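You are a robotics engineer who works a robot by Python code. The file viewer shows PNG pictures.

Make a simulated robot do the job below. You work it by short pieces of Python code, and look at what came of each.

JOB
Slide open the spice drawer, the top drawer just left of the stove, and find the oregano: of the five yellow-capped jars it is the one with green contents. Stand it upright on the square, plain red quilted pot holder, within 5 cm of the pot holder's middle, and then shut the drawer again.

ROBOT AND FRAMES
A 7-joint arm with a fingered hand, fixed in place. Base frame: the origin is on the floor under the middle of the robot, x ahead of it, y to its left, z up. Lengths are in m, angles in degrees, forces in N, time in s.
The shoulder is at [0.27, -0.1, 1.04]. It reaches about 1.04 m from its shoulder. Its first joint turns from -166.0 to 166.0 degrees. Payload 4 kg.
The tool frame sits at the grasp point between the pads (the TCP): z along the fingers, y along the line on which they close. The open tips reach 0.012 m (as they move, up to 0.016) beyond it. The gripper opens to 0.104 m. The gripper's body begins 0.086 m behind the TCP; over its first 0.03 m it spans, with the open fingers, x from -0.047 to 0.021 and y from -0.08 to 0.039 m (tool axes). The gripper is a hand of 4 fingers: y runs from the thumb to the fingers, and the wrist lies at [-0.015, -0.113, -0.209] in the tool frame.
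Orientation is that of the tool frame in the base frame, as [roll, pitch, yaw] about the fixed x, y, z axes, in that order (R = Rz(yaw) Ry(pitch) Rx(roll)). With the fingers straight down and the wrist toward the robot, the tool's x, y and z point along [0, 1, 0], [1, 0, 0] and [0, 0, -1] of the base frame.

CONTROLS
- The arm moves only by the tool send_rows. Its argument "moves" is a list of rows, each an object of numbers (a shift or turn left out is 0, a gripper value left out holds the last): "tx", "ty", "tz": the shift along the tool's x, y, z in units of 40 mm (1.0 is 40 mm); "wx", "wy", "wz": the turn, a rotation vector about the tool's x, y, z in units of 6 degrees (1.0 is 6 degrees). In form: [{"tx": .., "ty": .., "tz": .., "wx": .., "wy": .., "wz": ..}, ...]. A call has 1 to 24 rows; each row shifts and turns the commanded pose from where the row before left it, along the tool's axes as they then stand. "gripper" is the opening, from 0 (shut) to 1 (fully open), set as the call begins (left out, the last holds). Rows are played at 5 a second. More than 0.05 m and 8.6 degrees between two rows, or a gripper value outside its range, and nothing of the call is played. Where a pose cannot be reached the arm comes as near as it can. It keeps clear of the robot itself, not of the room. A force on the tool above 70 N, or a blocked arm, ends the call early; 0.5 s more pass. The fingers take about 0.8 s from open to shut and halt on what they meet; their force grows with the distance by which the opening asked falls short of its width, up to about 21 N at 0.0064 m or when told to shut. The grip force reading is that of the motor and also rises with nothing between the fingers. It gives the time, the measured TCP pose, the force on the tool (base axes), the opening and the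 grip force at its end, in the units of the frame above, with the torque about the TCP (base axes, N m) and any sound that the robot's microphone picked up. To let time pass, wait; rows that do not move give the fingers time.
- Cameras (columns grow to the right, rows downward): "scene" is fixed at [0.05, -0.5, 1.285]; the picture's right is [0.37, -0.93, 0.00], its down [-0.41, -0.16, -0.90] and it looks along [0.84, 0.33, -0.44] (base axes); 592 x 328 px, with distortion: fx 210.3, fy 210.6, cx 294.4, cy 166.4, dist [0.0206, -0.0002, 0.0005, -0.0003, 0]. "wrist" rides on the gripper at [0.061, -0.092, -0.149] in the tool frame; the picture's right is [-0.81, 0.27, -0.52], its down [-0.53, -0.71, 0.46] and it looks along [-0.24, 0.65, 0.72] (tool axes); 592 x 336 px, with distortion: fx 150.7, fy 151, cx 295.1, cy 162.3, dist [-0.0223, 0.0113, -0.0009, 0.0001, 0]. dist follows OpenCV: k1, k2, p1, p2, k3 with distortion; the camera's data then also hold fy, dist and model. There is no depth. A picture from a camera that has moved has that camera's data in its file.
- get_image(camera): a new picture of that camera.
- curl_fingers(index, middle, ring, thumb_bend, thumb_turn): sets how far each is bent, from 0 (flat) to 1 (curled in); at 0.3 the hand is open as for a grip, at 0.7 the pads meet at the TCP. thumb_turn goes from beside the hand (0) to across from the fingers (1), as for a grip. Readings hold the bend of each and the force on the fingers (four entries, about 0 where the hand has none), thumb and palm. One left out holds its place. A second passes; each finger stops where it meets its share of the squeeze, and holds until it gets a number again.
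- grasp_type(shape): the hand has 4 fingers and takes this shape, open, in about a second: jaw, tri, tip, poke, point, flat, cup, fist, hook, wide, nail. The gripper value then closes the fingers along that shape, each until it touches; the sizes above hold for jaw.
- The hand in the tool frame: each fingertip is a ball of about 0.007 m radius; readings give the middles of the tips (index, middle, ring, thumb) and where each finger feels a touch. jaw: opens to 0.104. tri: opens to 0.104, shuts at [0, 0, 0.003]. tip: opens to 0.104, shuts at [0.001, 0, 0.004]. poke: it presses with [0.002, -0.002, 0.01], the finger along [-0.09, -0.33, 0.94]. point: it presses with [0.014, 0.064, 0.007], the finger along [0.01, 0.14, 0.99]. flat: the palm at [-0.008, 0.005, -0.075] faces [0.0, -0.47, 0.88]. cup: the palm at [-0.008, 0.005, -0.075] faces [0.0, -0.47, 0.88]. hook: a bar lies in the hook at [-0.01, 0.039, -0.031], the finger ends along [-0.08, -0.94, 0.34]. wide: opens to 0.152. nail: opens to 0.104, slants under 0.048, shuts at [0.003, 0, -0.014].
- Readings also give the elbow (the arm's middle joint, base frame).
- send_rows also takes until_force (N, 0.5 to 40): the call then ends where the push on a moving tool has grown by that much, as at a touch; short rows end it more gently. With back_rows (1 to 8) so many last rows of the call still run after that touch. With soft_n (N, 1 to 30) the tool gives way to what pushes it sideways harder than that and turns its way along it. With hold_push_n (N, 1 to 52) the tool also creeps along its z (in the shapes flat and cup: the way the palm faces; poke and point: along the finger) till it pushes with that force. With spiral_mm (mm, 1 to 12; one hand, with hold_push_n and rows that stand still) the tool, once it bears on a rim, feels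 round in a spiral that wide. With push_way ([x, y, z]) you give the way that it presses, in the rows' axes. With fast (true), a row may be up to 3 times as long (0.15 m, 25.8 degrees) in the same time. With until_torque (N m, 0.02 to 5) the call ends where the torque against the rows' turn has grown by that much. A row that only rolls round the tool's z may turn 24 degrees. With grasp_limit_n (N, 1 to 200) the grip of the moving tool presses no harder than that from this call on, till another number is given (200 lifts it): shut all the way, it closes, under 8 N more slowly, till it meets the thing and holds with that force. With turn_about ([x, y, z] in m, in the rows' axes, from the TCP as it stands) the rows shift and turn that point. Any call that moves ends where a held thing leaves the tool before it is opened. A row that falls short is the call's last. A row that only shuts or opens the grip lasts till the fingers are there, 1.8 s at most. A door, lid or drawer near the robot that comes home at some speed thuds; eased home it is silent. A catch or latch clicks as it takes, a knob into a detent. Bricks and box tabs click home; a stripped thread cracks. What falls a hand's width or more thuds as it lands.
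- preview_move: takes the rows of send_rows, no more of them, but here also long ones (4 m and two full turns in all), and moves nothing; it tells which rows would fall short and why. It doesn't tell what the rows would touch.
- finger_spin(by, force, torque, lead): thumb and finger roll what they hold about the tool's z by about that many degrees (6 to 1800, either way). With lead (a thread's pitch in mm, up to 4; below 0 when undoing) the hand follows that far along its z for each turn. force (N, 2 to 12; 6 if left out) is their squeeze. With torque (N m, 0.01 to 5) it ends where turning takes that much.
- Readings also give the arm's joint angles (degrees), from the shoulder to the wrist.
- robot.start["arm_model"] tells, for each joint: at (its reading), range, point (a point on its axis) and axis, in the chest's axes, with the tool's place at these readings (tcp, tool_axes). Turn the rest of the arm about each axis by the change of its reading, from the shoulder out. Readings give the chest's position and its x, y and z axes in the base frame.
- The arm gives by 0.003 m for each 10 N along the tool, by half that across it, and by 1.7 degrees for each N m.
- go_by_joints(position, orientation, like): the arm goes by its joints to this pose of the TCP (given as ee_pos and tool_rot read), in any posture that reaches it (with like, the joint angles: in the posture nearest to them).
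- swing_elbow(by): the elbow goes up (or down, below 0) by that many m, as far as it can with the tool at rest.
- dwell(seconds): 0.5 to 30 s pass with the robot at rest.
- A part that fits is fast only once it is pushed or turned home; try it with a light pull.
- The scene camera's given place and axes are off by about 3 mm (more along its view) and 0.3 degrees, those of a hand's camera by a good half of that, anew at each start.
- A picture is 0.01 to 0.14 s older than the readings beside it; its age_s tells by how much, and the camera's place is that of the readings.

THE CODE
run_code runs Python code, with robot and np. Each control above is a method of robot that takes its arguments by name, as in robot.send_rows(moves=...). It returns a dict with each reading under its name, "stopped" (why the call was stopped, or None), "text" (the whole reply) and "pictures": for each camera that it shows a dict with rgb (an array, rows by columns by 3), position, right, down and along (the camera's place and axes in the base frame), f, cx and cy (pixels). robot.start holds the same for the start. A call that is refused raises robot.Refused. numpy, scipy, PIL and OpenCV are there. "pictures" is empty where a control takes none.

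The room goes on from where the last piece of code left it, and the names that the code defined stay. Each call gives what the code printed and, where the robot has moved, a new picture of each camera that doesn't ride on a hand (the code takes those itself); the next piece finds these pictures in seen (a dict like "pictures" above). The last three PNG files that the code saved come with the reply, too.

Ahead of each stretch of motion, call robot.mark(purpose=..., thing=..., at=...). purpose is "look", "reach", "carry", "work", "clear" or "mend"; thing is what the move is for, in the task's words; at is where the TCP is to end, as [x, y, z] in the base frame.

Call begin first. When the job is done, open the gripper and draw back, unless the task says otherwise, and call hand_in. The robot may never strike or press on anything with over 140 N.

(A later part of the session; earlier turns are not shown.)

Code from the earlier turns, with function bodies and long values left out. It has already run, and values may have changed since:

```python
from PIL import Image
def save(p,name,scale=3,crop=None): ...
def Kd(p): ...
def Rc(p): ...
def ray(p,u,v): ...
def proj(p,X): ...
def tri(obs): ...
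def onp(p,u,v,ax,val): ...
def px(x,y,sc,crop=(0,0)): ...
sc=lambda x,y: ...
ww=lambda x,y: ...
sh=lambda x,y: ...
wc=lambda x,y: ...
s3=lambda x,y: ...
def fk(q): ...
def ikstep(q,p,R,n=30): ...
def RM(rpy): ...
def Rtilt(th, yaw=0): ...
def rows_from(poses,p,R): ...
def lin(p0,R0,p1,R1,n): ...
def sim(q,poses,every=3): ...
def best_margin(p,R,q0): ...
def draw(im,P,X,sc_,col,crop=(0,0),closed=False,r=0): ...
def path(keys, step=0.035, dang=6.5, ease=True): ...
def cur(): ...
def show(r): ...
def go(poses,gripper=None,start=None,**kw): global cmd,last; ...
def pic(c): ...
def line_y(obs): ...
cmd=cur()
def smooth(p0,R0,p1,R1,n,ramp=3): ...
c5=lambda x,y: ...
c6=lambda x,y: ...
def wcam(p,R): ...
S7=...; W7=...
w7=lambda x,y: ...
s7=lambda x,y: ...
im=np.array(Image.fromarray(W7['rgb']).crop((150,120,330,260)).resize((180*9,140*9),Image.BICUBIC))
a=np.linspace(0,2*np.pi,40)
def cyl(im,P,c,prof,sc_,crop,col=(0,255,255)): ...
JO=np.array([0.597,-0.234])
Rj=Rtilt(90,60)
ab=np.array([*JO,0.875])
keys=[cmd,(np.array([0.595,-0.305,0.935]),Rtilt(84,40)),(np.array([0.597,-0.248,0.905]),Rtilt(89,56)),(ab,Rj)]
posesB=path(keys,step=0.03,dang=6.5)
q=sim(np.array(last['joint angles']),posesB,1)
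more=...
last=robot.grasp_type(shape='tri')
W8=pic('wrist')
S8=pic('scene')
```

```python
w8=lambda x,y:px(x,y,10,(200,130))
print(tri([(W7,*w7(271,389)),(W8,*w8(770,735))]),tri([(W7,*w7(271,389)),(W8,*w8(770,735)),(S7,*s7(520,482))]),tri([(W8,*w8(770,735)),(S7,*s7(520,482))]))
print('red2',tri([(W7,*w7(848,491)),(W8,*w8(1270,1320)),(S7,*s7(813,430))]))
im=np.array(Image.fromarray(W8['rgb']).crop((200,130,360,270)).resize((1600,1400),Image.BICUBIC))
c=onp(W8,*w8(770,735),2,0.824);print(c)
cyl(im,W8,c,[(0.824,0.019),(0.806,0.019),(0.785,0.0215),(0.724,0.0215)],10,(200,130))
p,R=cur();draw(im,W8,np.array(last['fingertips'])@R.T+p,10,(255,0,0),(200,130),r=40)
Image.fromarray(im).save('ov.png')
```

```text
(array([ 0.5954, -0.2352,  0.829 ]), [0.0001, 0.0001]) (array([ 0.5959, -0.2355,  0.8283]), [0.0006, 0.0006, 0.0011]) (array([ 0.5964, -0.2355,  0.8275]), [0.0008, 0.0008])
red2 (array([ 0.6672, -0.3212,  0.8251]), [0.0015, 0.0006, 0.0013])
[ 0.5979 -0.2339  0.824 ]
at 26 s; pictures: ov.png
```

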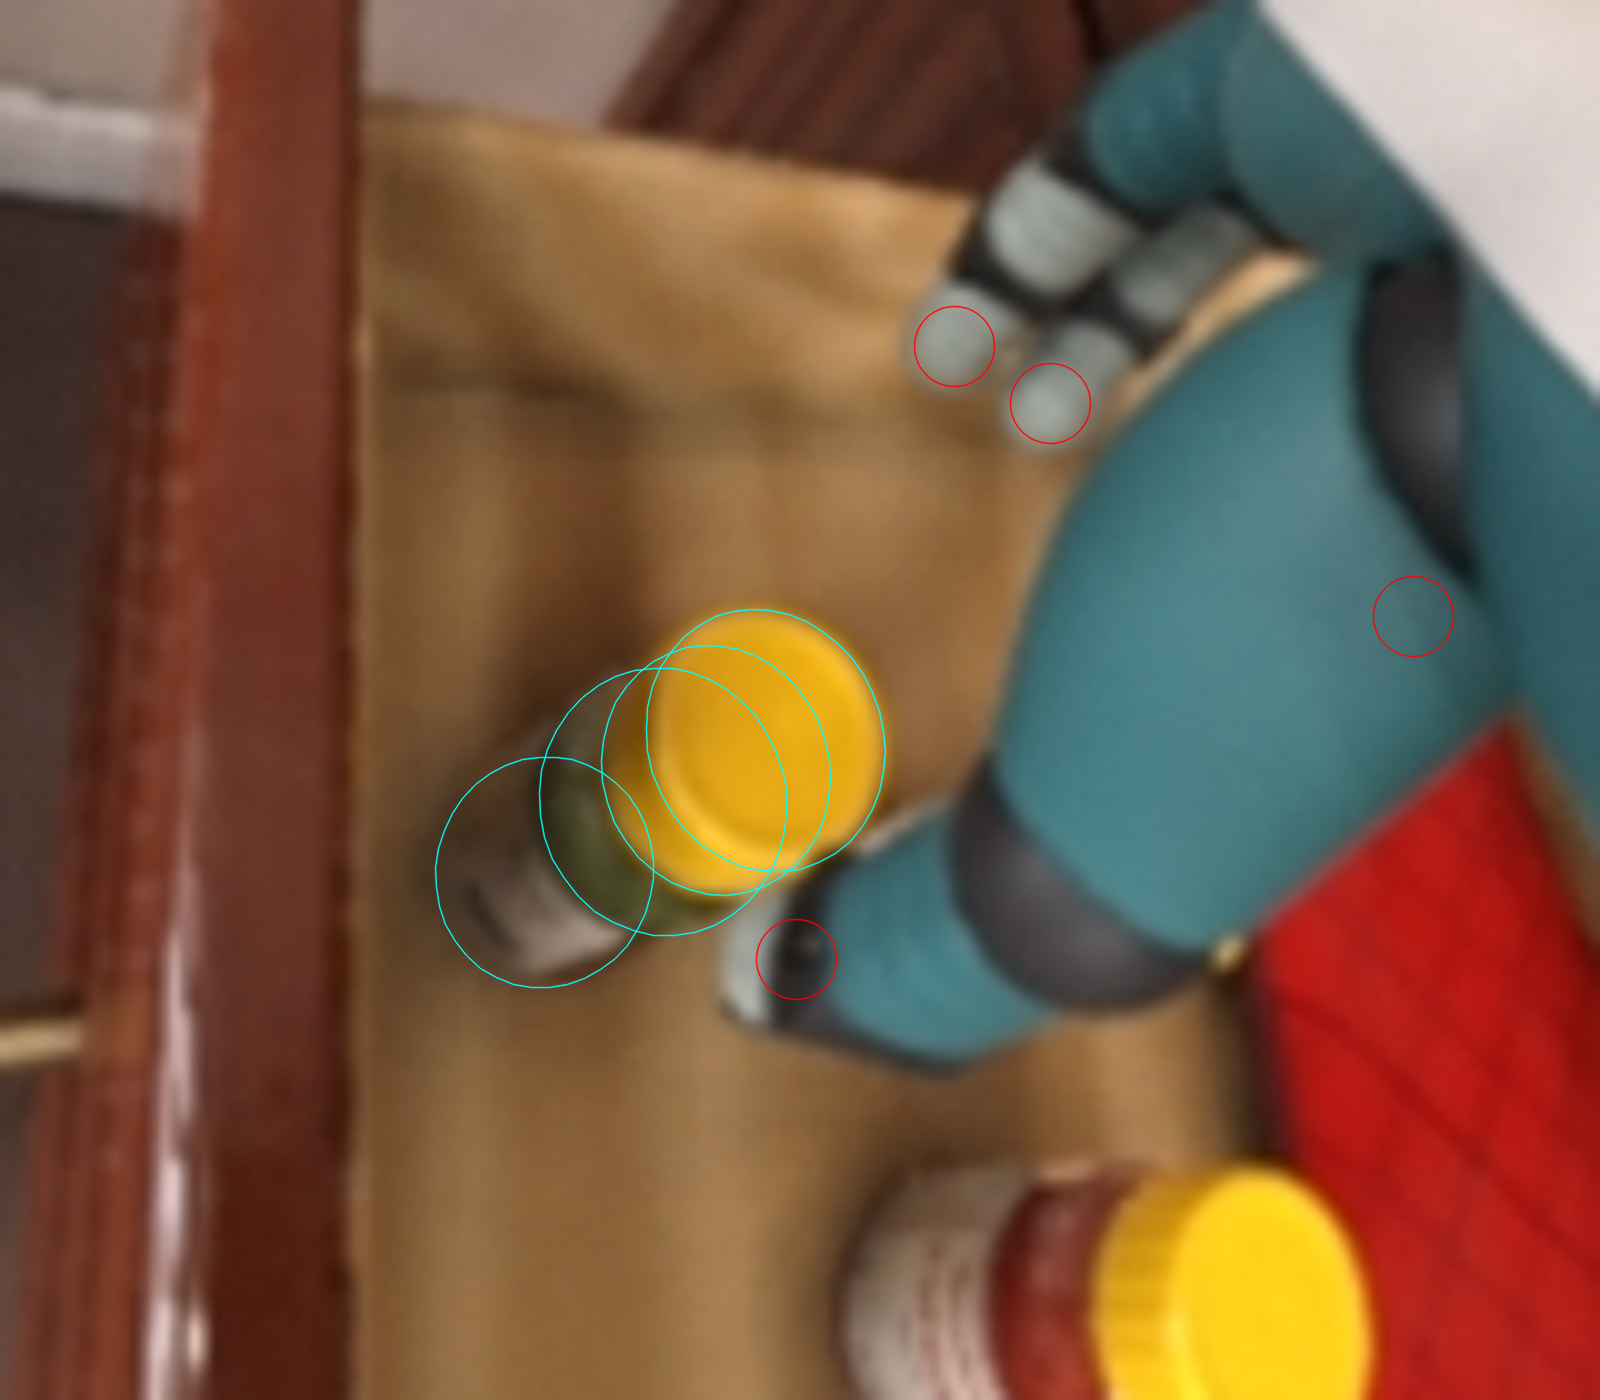

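```python
p,R=cmd
go(smooth(p,R,np.array([0.5965,-0.2358,0.821]),Rj,4,1),gripper=0.58)
W9=pic('wrist');S9=pic('scene');save(W9,'w9c.png',10,(230,130,360,250));save(S9,'s9.png',16,(250,175,330,235))
```

```text
{'stopped': None, 'time': 27.4, 'ee_pos': [0.5941, -0.2358, 0.822], 'tool_rot': [179.9, 0.0, 150.1], 'wrist_force': [0.3, 0.3, 0.4], 'torque': [0.01, 0.0, 0.0], 'width': 0.061, 'grasp_force': 0.0, 'finger forces': [0.0, 0.1, 0.1, 0.0, 0.1, 0.0], 'joint angles': [31.9, 30.0, -10.2, 137.3, -112.7, -45.8, 16.5], 'elbow': [0.474, -0.2361, 1.3908]}
['bend: [0.47, 0.47, 0.95, 0.46, 0.99]', 'fingertips: [[0.0081, 0.0375, 0.0039], [-0.0092, 0.0378, 0.0046], [-0.0251, -0.0069, -0.0549], [-0.0006, -0.0376, 0.0031]]', "joints allow a turn about the tool's z of: [30.0, -210.0]"]
at 27 s; pictures: scene, w9c.png, s9.png
```

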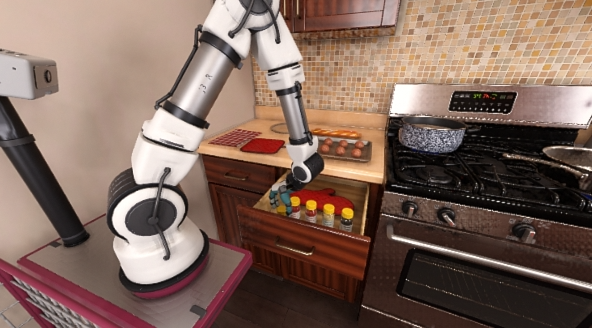

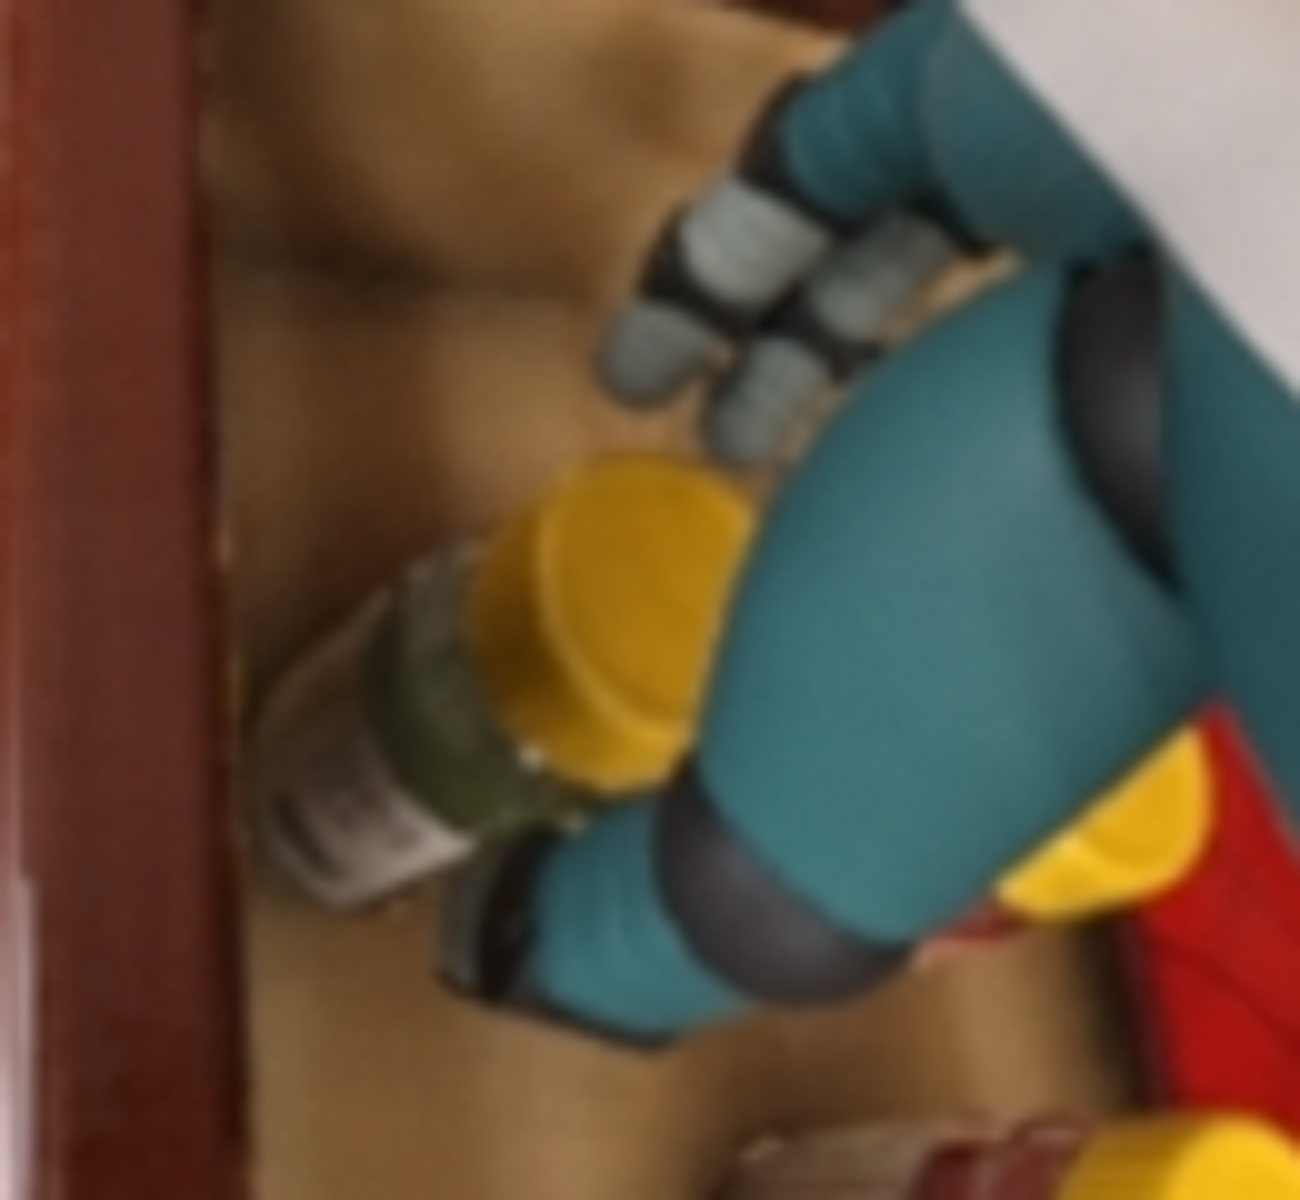

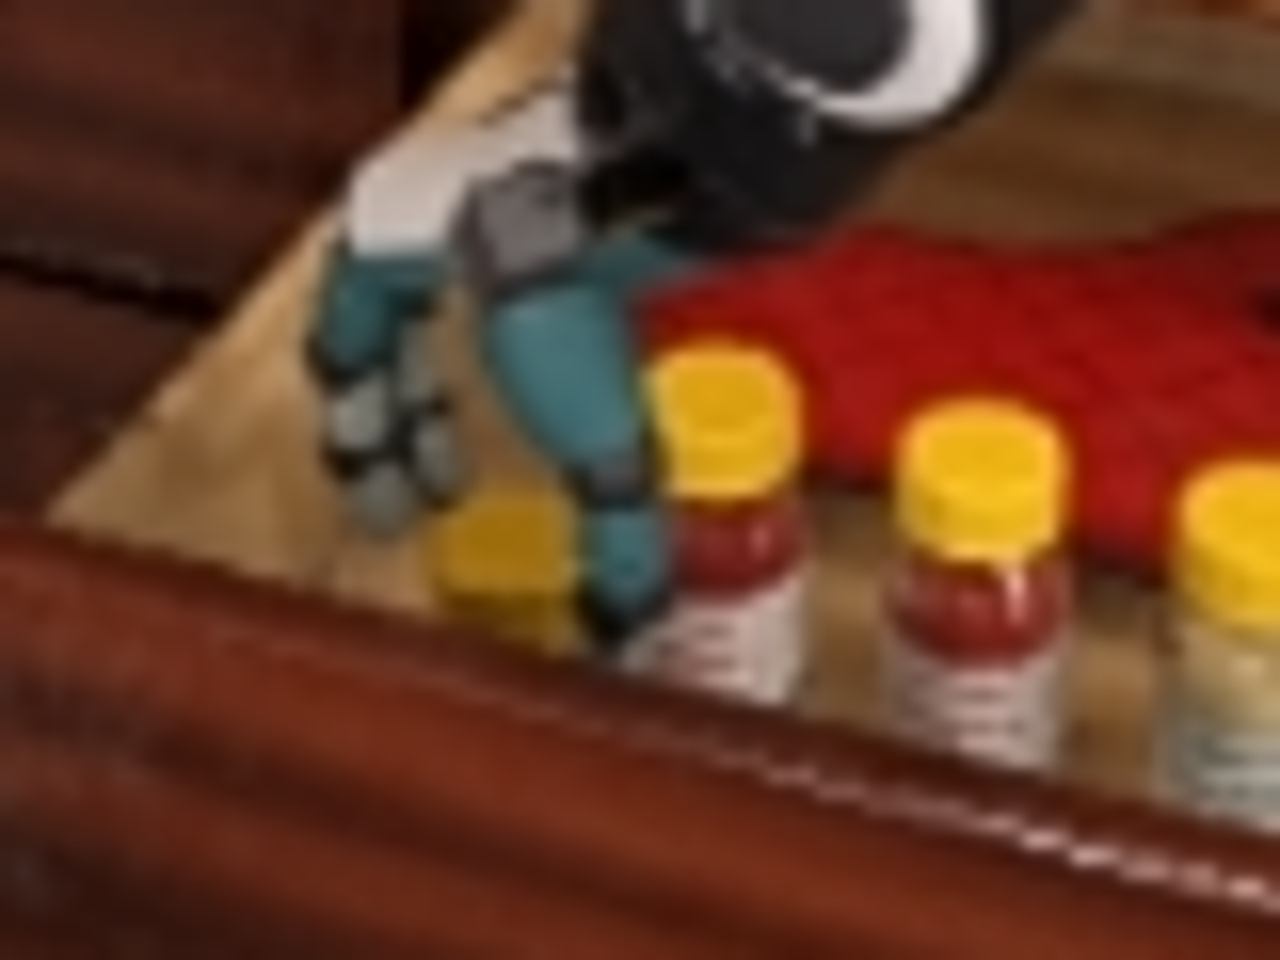

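```python
im=np.array(Image.fromarray(W9['rgb']).crop((230,130,360,250)).resize((1300,1200),Image.BICUBIC))
cyl(im,W9,[0.596,-0.235],[(0.8275,0.0185),(0.810,0.0185),(0.788,0.021),(0.728,0.021)],10,(230,130))
p,R=cur();draw(im,W9,np.array(last['fingertips'])@R.T+p,10,(255,0,0),(230,130),r=40)
Image.fromarray(im).save('ov.png')
print(R.T@(np.array([0.596,-0.235,0.8275])-p))
```

```text
[-0.0012  0.0017 -0.0055]
at 27 s; pictures: ov.png
```

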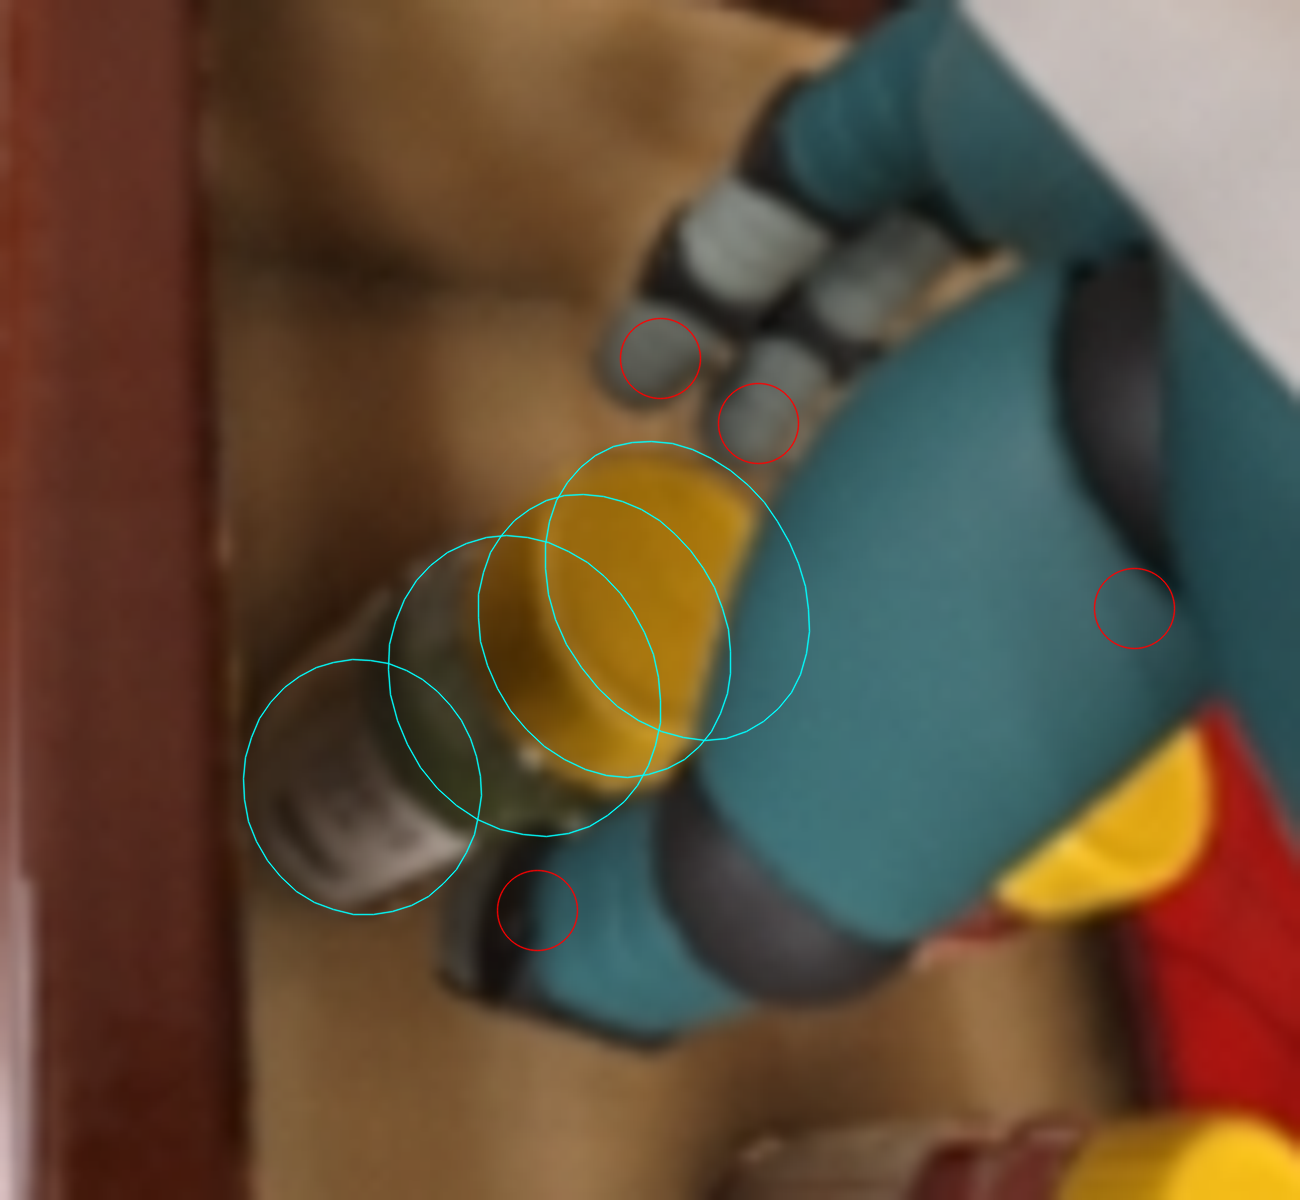

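```python
p,R=cmd
t=p+np.array([0.0005,0,-0.004])
go([(t,R),(t,R),(t,R),(t,R)],gripper=0.0,grasp_limit_n=14)
W10=pic('wrist');save(W10,'w10c.png',10,(230,130,360,250))
```

```text
{'stopped': None, 'time': 28.7, 'ee_pos': [0.5945, -0.2363, 0.8173], 'tool_rot': [179.9, 0.1, 150.1], 'wrist_force': [-0.1, 0.9, 2.1], 'torque': [0.05, -0.01, 0.04], 'width': 0.0317, 'grasp_force': 4.8, 'finger forces': [1.1, 1.3, 0.0, 0.0, 2.0, 0.0], 'joint angles': [32.0, 30.7, -10.0, 137.1, -112.2, -45.6, 15.8], 'elbow': [0.4787, -0.2407, 1.3829]}
['mean force: [0.14, 0.31, -0.1]', 'bend: [0.59, 0.58, 0.95, 0.57, 1.0]', 'fingertips: [[0.0089, 0.0204, 0.0043], [-0.009, 0.0235, 0.003], [-0.0251, -0.0069, -0.0549], [-0.0008, -0.027, 0.0035]]', 'touch: [[0.0045, 0.016, 0.0053], [-0.0066, 0.0167, 0.0039], -, [-0.0017, -0.0209, 0.0034]]', "joints allow a turn about the tool's z of: [30.0, -210.0]"]
at 29 s; pictures: scene, w10c.png
```

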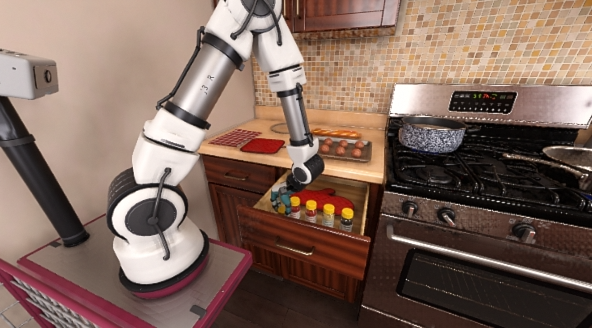

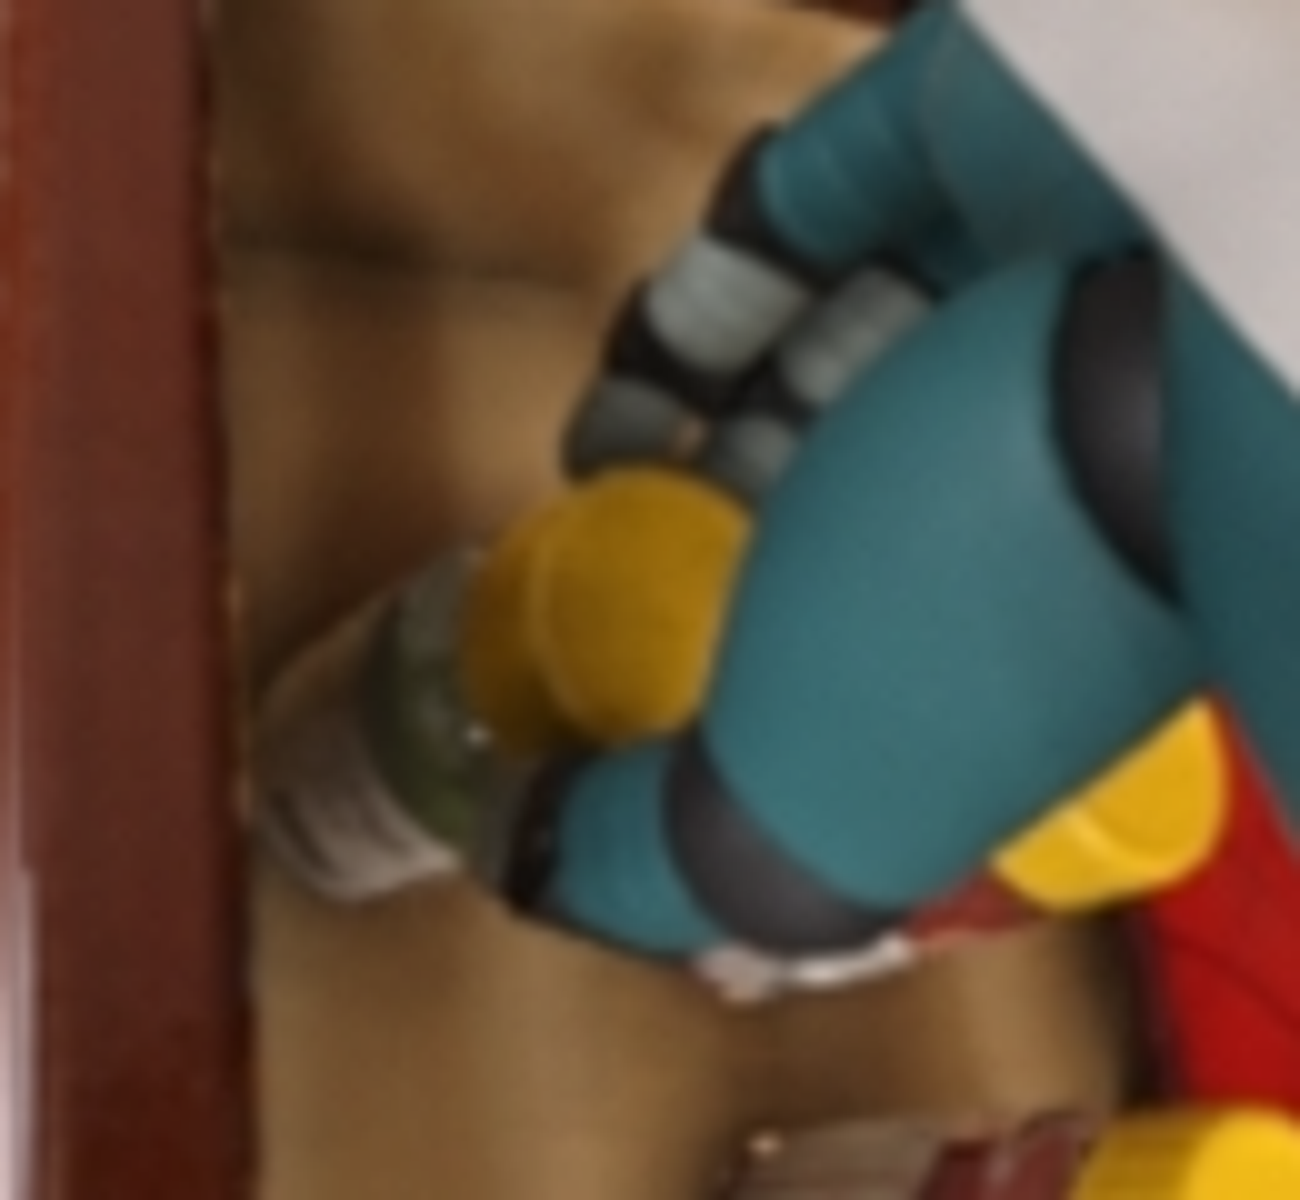

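```python
last=robot.dwell(seconds=0.5);show(last)
p,R=cmd
PH=np.array([0.918,0.008])
for yaw in (60,45):
    Rp=Rtilt(90,yaw)
    keys=[(p+[0,0,0.05],R),(p+[0.002,0.002,0.11],R),(np.array([0.63,-0.21,1.01]),R),(np.array([0.75,-0.12,1.07]),Rtilt(90,(60+yaw)/2)),(np.array([0.87,-0.025,1.075]),Rp),(np.array([*PH,1.045]),Rp)]
    posesC=path(keys,step=0.035)
    print(yaw,len(posesC));sim(np.array(last['joint angles']),posesC,3)
    print(robot.preview_move(moves=rows_from(posesC,*cmd))['text'])
```

```text
{'stopped': None, 'time': 29.2, 'ee_pos': [0.5947, -0.2372, 0.816], 'tool_rot': [179.9, 0.1, 150.1], 'wrist_force': [0.2, -0.2, -0.2], 'torque': [0.01, -0.01, -0.01], 'width': 0.0324, 'grasp_force': 9.6, 'finger forces': [4.1, 4.7, 0.0, 0.0, 8.4, 0.0], 'joint angles': [32.1, 30.8, -10.0, 137.1, -112.1, -45.6, 15.7], 'elbow': [0.4787, -0.2407, 1.3829]}
['mean force: [-0.18, -0.26, 0.38]', 'bend: [0.59, 0.58, 0.97, 0.57, 1.0]', 'fingertips: [[0.0089, 0.0204, 0.0043], [-0.0075, 0.0228, 0.0036], [-0.0255, -0.0071, -0.058], [-0.0002, -0.0242, 0.0035]]', 'touch: [[0.0062, 0.0175, 0.0041], [-0.0064, 0.0183, 0.0038], -, [-0.0027, -0.0196, 0.0029]]']
60 18
[ 0.6008 -0.2324  0.9383] [  27.   14.  -14.  134. -128.  -54.   40.] 0.0 elb [ 0.39 -0.17  1.44] wr [ 0.56 -0.34  1.15]
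[ 0.6396 -0.2029  1.0211] [  21.    6.  -12.  127. -134.  -59.   58.] 0.0 elb [ 0.35 -0.14  1.46] wr [ 0.6  -0.31  1.23]
[ 0.7109 -0.1501  1.0597] [  15.    8.   -7.  118. -134.  -58.   72.] 0.0 elb [ 0.36 -0.13  1.45] wr [ 0.67 -0.26  1.27]
[ 0.7905 -0.0875  1.0793] [   8.   14.   -4.  106. -135.  -56.   84.] 0.0 elb [ 0.41 -0.12  1.44] wr [ 0.75 -0.19  1.29]
[ 0.8656 -0.0282  1.0767] [   2.   22.   -2.   94. -137.  -54.   93.] 0.0 elb [ 0.47 -0.11  1.42] wr [ 0.82 -0.13  1.29]
[0.918 0.008 1.045] [  -1.   30.   -1.   86. -138.  -51.   97.] 0.0 elb [ 0.52 -0.1   1.39] wr [ 0.87 -0.1   1.25]
every row is in reach
fingertips at the last pose, as now bent (base frame): [[0.918, 0.032, 1.041], [0.934, 0.025, 1.041], [0.933, -0.01, 1.103], [0.903, -0.013, 1.042]]
45 18
[ 0.6008 -0.2324  0.9383] [  27.   14.  -14.  134. -128.  -54.   40.] 0.0 elb [ 0.39 -0.17  1.44] wr [ 0.56 -0.34  1.15]
[ 0.6396 -0.2029  1.0211] [  21.    6.  -12.  127. -134.  -59.   59.] 0.0 elb [ 0.34 -0.14  1.46] wr [ 0.59 -0.31  1.23]
[ 0.7109 -0.1501  1.0597] [  14.    6.   -7.  119. -133.  -55.   75.] 0.0 elb [ 0.35 -0.13  1.46] wr [ 0.66 -0.25  1.27]
[ 0.7905 -0.0875  1.0793] [   7.   11.   -4.  110. -135.  -49.   92.] 0.0 elb [ 0.39 -0.12  1.45] wr [ 0.73 -0.18  1.29]
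[ 0.8656 -0.0282  1.0767] [  -0.   19.   -3.   99. -138.  -43.  106.] 0.0 elb [ 0.45 -0.1   1.43] wr [ 0.8  -0.12  1.29]
[0.918 0.008 1.045] [  -3.   27.   -2.   91. -139.  -40.  109.] 0.0 elb [ 0.5  -0.09  1.4 ] wr [ 0.85 -0.08  1.25]
every row is in reach
fingertips at the last pose, as now bent (base frame): [[0.924, 0.03, 1.041], [0.937, 0.019, 1.041], [0.928, -0.014, 1.103], [0.898, -0.009, 1.042]]
at 29 s; pictures: scene
```

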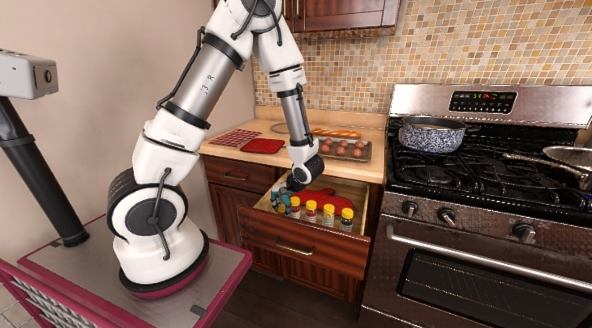

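```python
robot.mark(purpose='carry',thing='oregano jar',at=[0.918,0.008,1.015])
p,R=cmd
go([(p+[0,0,d],R) for d in (0.006,0.018,0.034,0.05)])
W11=pic('wrist');S11=pic('scene');save(W11,'w11c.png',10,(230,130,360,250));save(S11,'s11.png',16,(250,165,330,235))
```

```text
{'stopped': None, 'time': 30.4, 'ee_pos': [0.5959, -0.2378, 0.8672], 'tool_rot': [179.9, 0.1, 150.1], 'wrist_force': [1.0, -0.4, -1.5], 'torque': [0.02, -0.02, 0.01], 'width': 0.0308, 'grasp_force': 13.4, 'finger forces': [5.1, 6.0, 0.0, 0.0, 11.8, 0.0], 'joint angles': [29.8, 23.1, -12.4, 136.7, -119.5, -49.0, 25.7], 'elbow': [0.444, -0.2092, 1.4182]}
['bend: [0.6, 0.58, 1.0, 0.56, 1.0]', 'fingertips: [[0.0092, 0.0204, 0.0044], [-0.0087, 0.0216, 0.004], [-0.0251, -0.0049, -0.065], [-0.0002, -0.0242, 0.0035]]', 'touch: [[0.0059, 0.0163, 0.0041], [-0.0088, 0.0175, 0.0032], -, [-0.0005, -0.0196, 0.0028]]', "joints allow a turn about the tool's z of: [30.0, -210.0]"]
at 31 s; pictures: scene, w11c.png, s11.png
```

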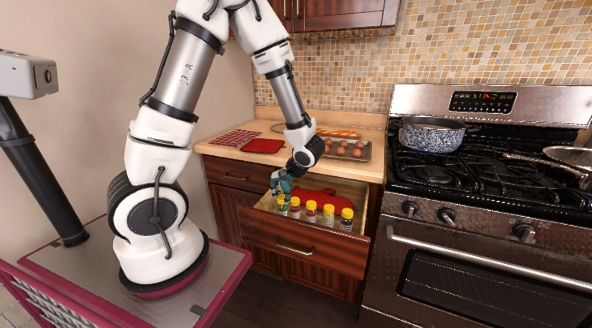

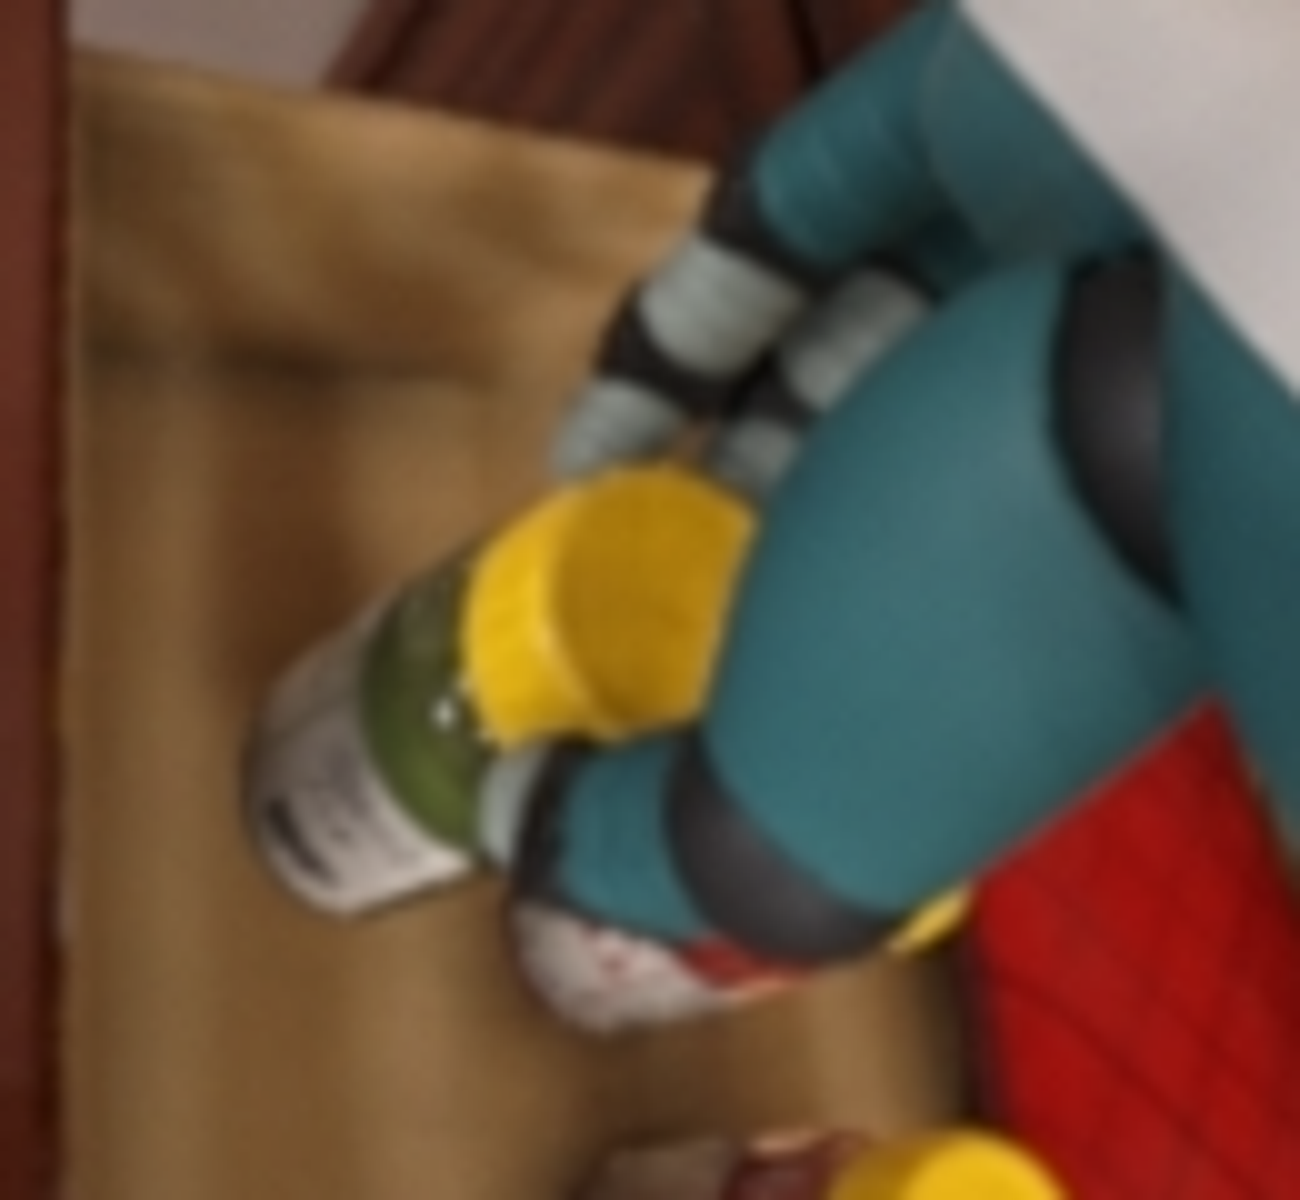

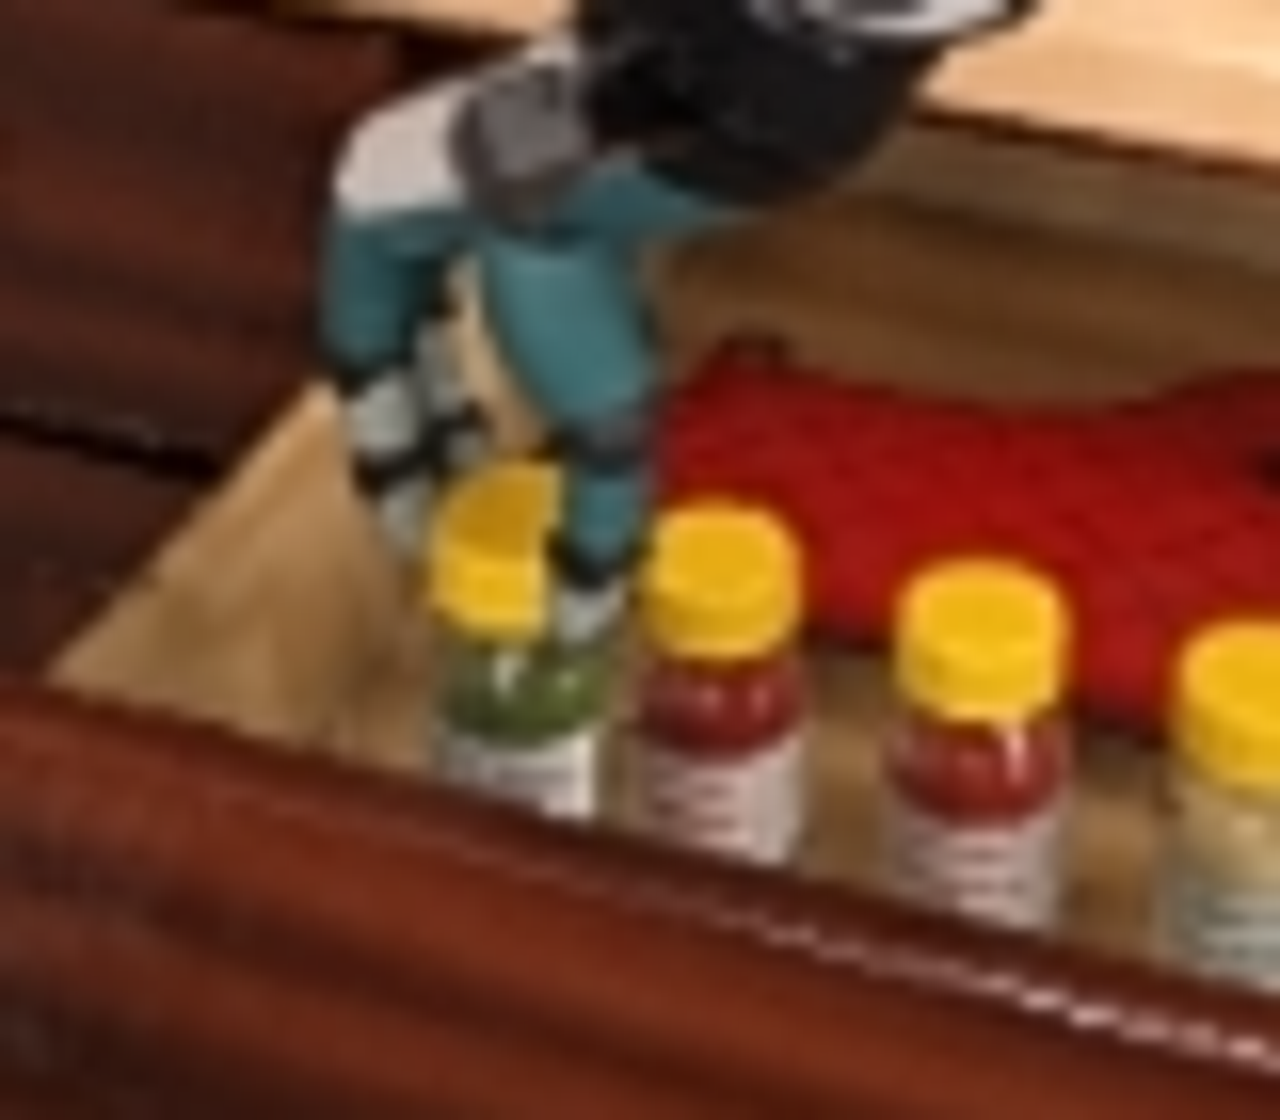

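```python
p,R=cmd;Rp=Rtilt(90,45)
keys=[(p,R),(p+[0.002,0.002,0.06],R),(np.array([0.63,-0.21,1.01]),R),(np.array([0.75,-0.12,1.07]),Rtilt(90,53)),(np.array([0.87,-0.025,1.075]),Rtilt(90,47)),(np.array([*PH,1.045]),Rp)]
posesC=path(keys,step=0.032)
print(len(posesC),np.array([a for a,b in posesC]))
go(posesC)
W12=pic('wrist');S12=pic('scene');save(W12,'w12.png',3);save(S12,'s12.png',14,(220,90,320,170))
```

```text
19 [[ 0.5968 -0.2358  0.8792]
 [ 0.5971 -0.2354  0.9036]
 [ 0.6001 -0.2329  0.9342]
 [ 0.6072 -0.2273  0.9642]
 [ 0.6186 -0.2186  0.9918]
 [ 0.634  -0.2071  1.015 ]
 [ 0.6529 -0.1931  1.0327]
 [ 0.6747 -0.177   1.0459]
 [ 0.6985 -0.1594  1.0558]
 [ 0.7235 -0.1405  1.0633]
 [ 0.7488 -0.121   1.0697]
 [ 0.7737 -0.1011  1.0757]
 [ 0.7982 -0.0812  1.0806]
 [ 0.8222 -0.0619  1.083 ]
 [ 0.8457 -0.0433  1.0818]
 [ 0.8687 -0.0259  1.0755]
 [ 0.8913 -0.01    1.0637]
 [ 0.9091  0.0021  1.0515]
 [ 0.918   0.008   1.045 ]]
{'stopped': None, 'time': 34.9, 'ee_pos': [0.9181, 0.0098, 1.0462], 'tool_rot': [179.6, -0.1, 135.3], 'wrist_force': [-0.3, -0.2, -0.9], 'torque': [0.0, -0.02, -0.01], 'width': 0.0314, 'grasp_force': 14.1, 'finger forces': [6.2, 7.3, 0.0, 0.0, 12.6, 0.0], 'joint angles': [-4.9, 26.7, -4.2, 91.8, -136.8, -40.9, 108.0], 'elbow': [0.4967, -0.0852, 1.4005]}
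['bend: [0.6, 0.59, 1.0, 0.57, 1.0]', 'fingertips: [[0.0075, 0.0192, 0.0033], [-0.0087, 0.0221, 0.0029], [-0.0249, -0.0037, -0.0661], [-0.0012, -0.0249, 0.0029]]', 'touch: [[0.0072, 0.017, 0.0043], [-0.0077, 0.0175, 0.0041], -, [-0.0025, -0.0197, 0.0028]]', "joints allow a turn about the tool's z of: [70.0, -100.0]"]
at 35 s; pictures: scene, w12.png, s12.png
```

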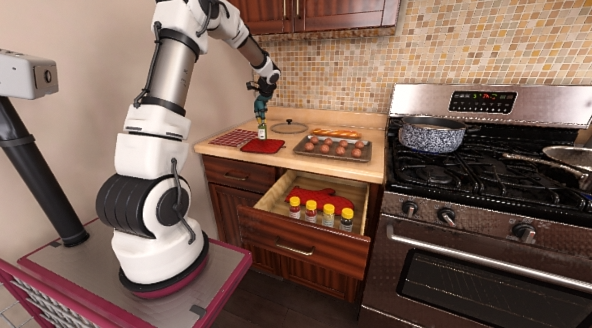

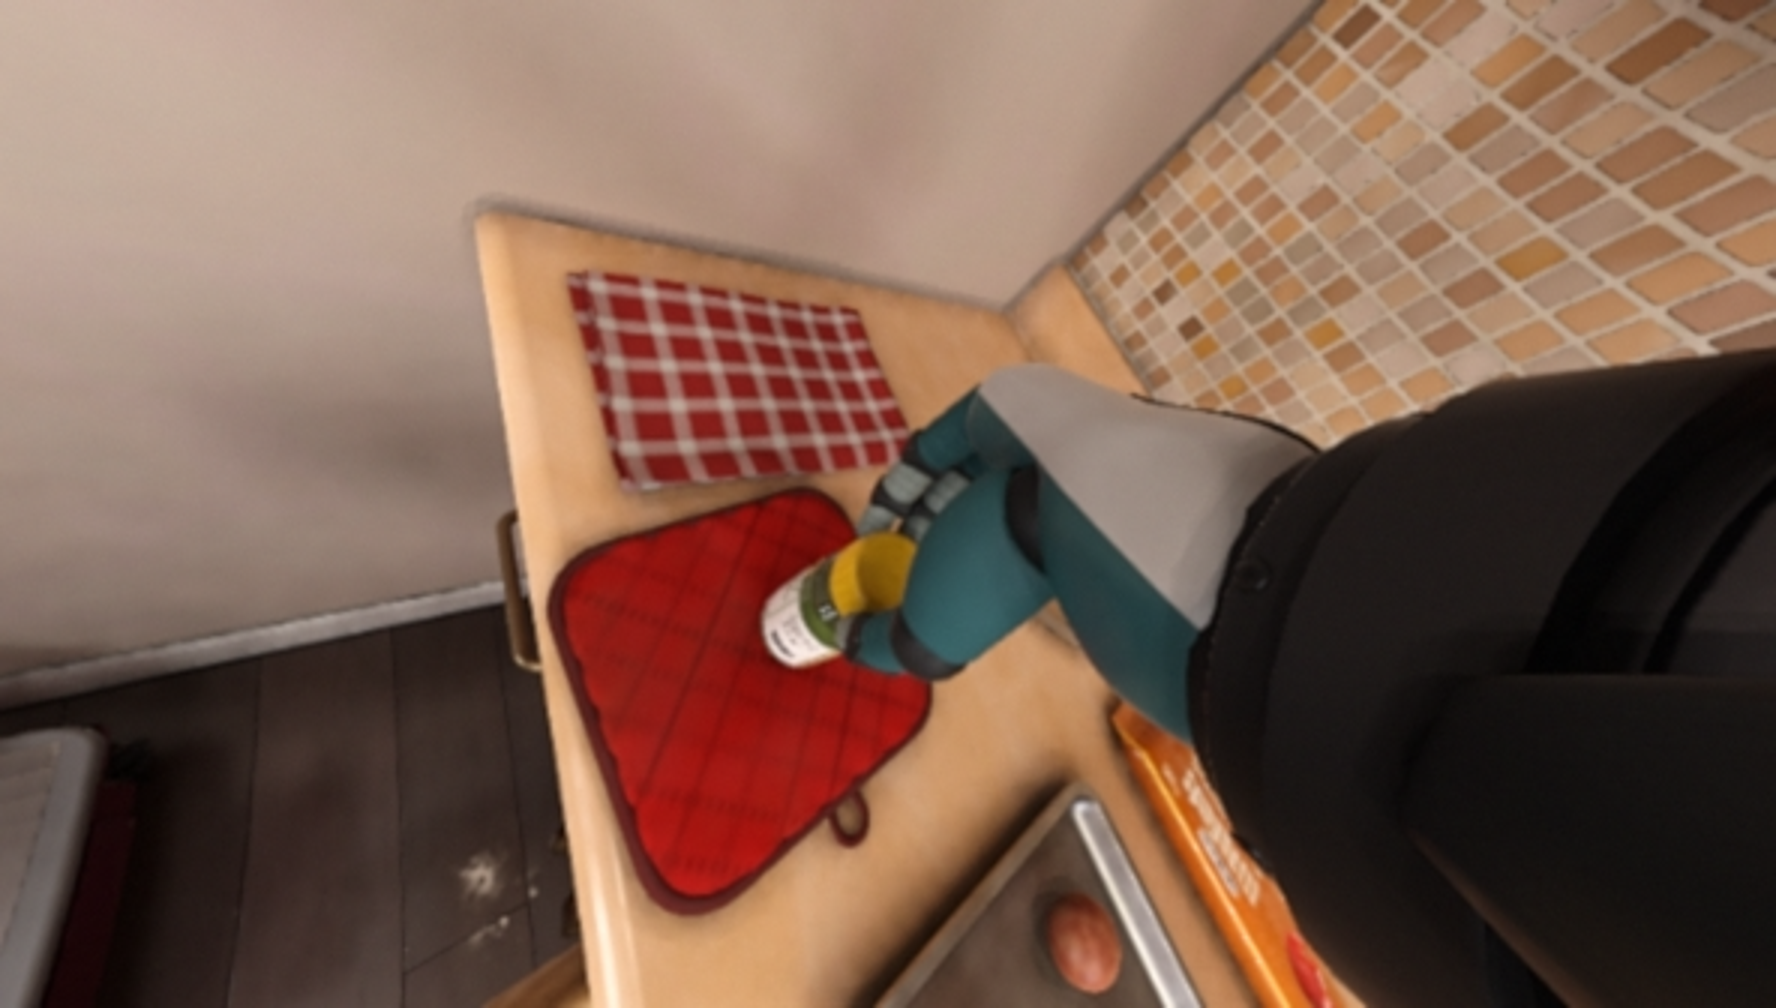

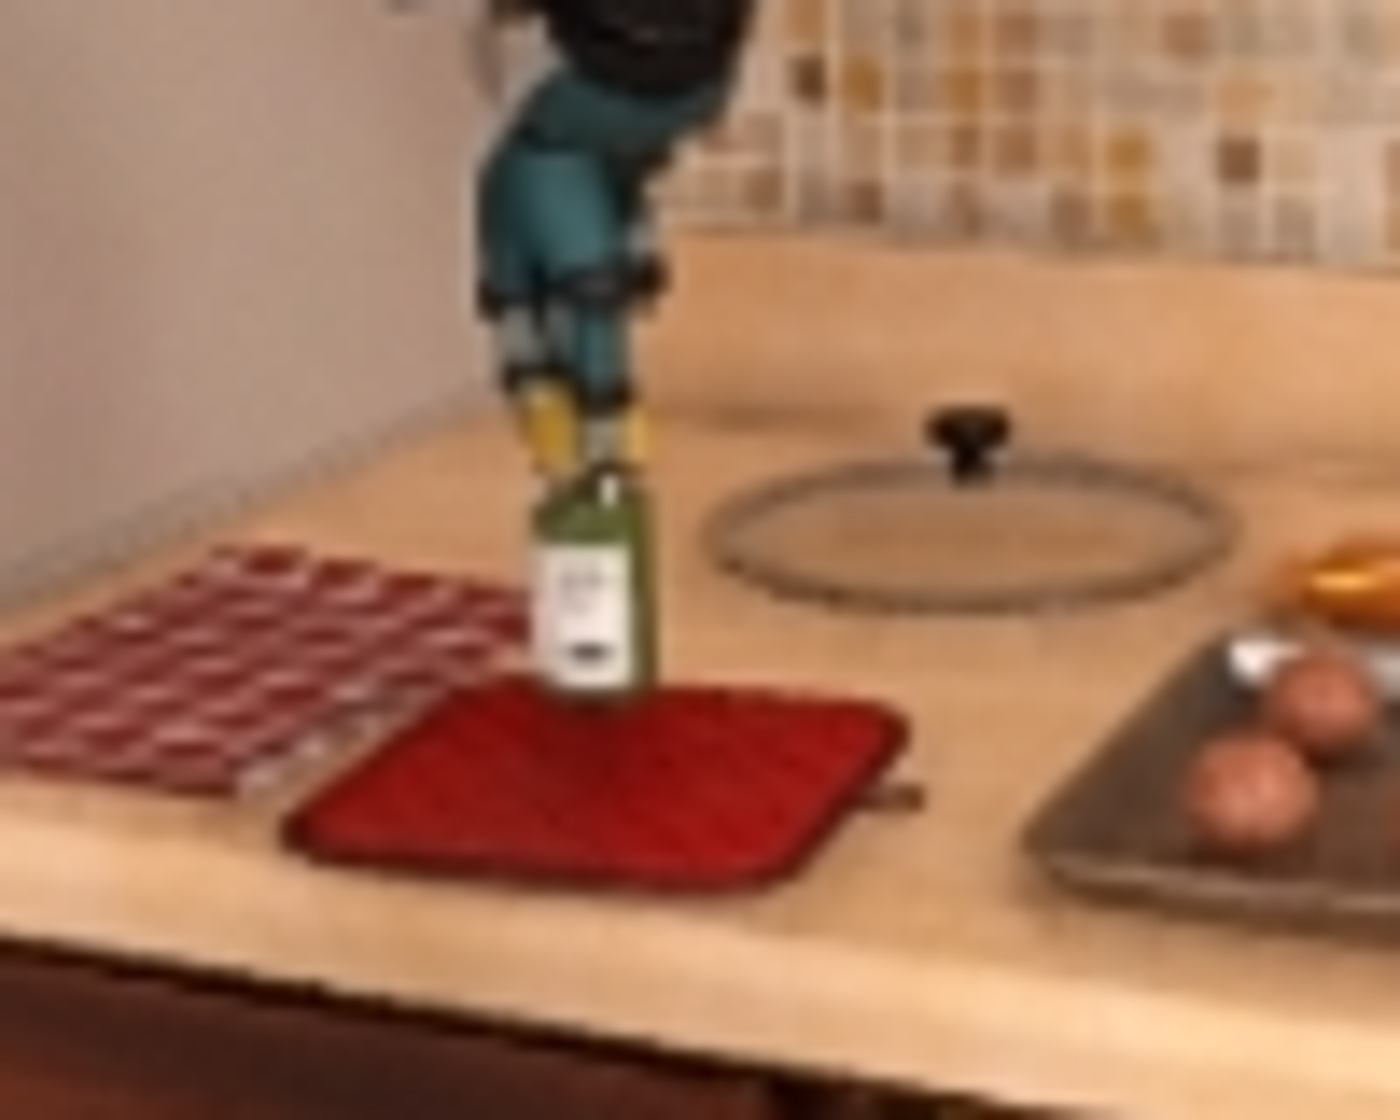

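```python
edge={'front':[(556,645),(590,730),(630,845)],'left':[(600,545),(680,518),(760,497)],'right':[(760,875),(830,812),(900,748)]}
for k,v in edge.items(): print(k,np.array([onp(W12,*s3(*a_),2,0.92) for a_ in v])[:,:2].tolist())
print('back',onp(W12,*s3(845,515),2,0.92),onp(W12,*s3(931,690),2,0.92))
p,R=cur()
im=np.array(Image.fromarray(W12['rgb']).crop((230,130,360,250)).resize((1300,1200),Image.BICUBIC))
c=p+R@[0,-0.002,0]
cyl(im,W12,c,[(p[2]+0.008,0.0185),(p[2]-0.010,0.0185),(p[2]-0.035,0.021),(p[2]-0.092,0.021)],10,(230,130));Image.fromarray(im).save('ov.png')
im=np.array(Image.fromarray(S12['rgb']).crop((220,90,320,170)).resize((1400,1120),Image.BICUBIC))
cyl(im,S12,c,[(p[2]+0.008,0.0185),(p[2]-0.010,0.0185),(p[2]-0.035,0.021),(p[2]-0.092,0.021),(0.923,0.05)],14,(220,90));Image.fromarray(im).save('ov2.png')
```

```text
front [[0.8142181720351559, 0.04130756046092554], [0.8214019657992218, -0.001657907641278246], [0.8281674861625384, -0.05396316753560319]]
left [[0.840500151180909, 0.08847736552110692], [0.8845921527038337, 0.09714407798997186], [0.9390956542874016, 0.10361415881555554]]
right [[0.87674779788682, -0.09423642461676947], [0.9194109326610005, -0.08831478235643521], [0.9749758266248347, -0.08009977458824102]]
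back [1.0004 0.079  0.92  ] [ 1.0145 -0.0594  0.92  ]
at 35 s; pictures: ov.png, ov2.png
```

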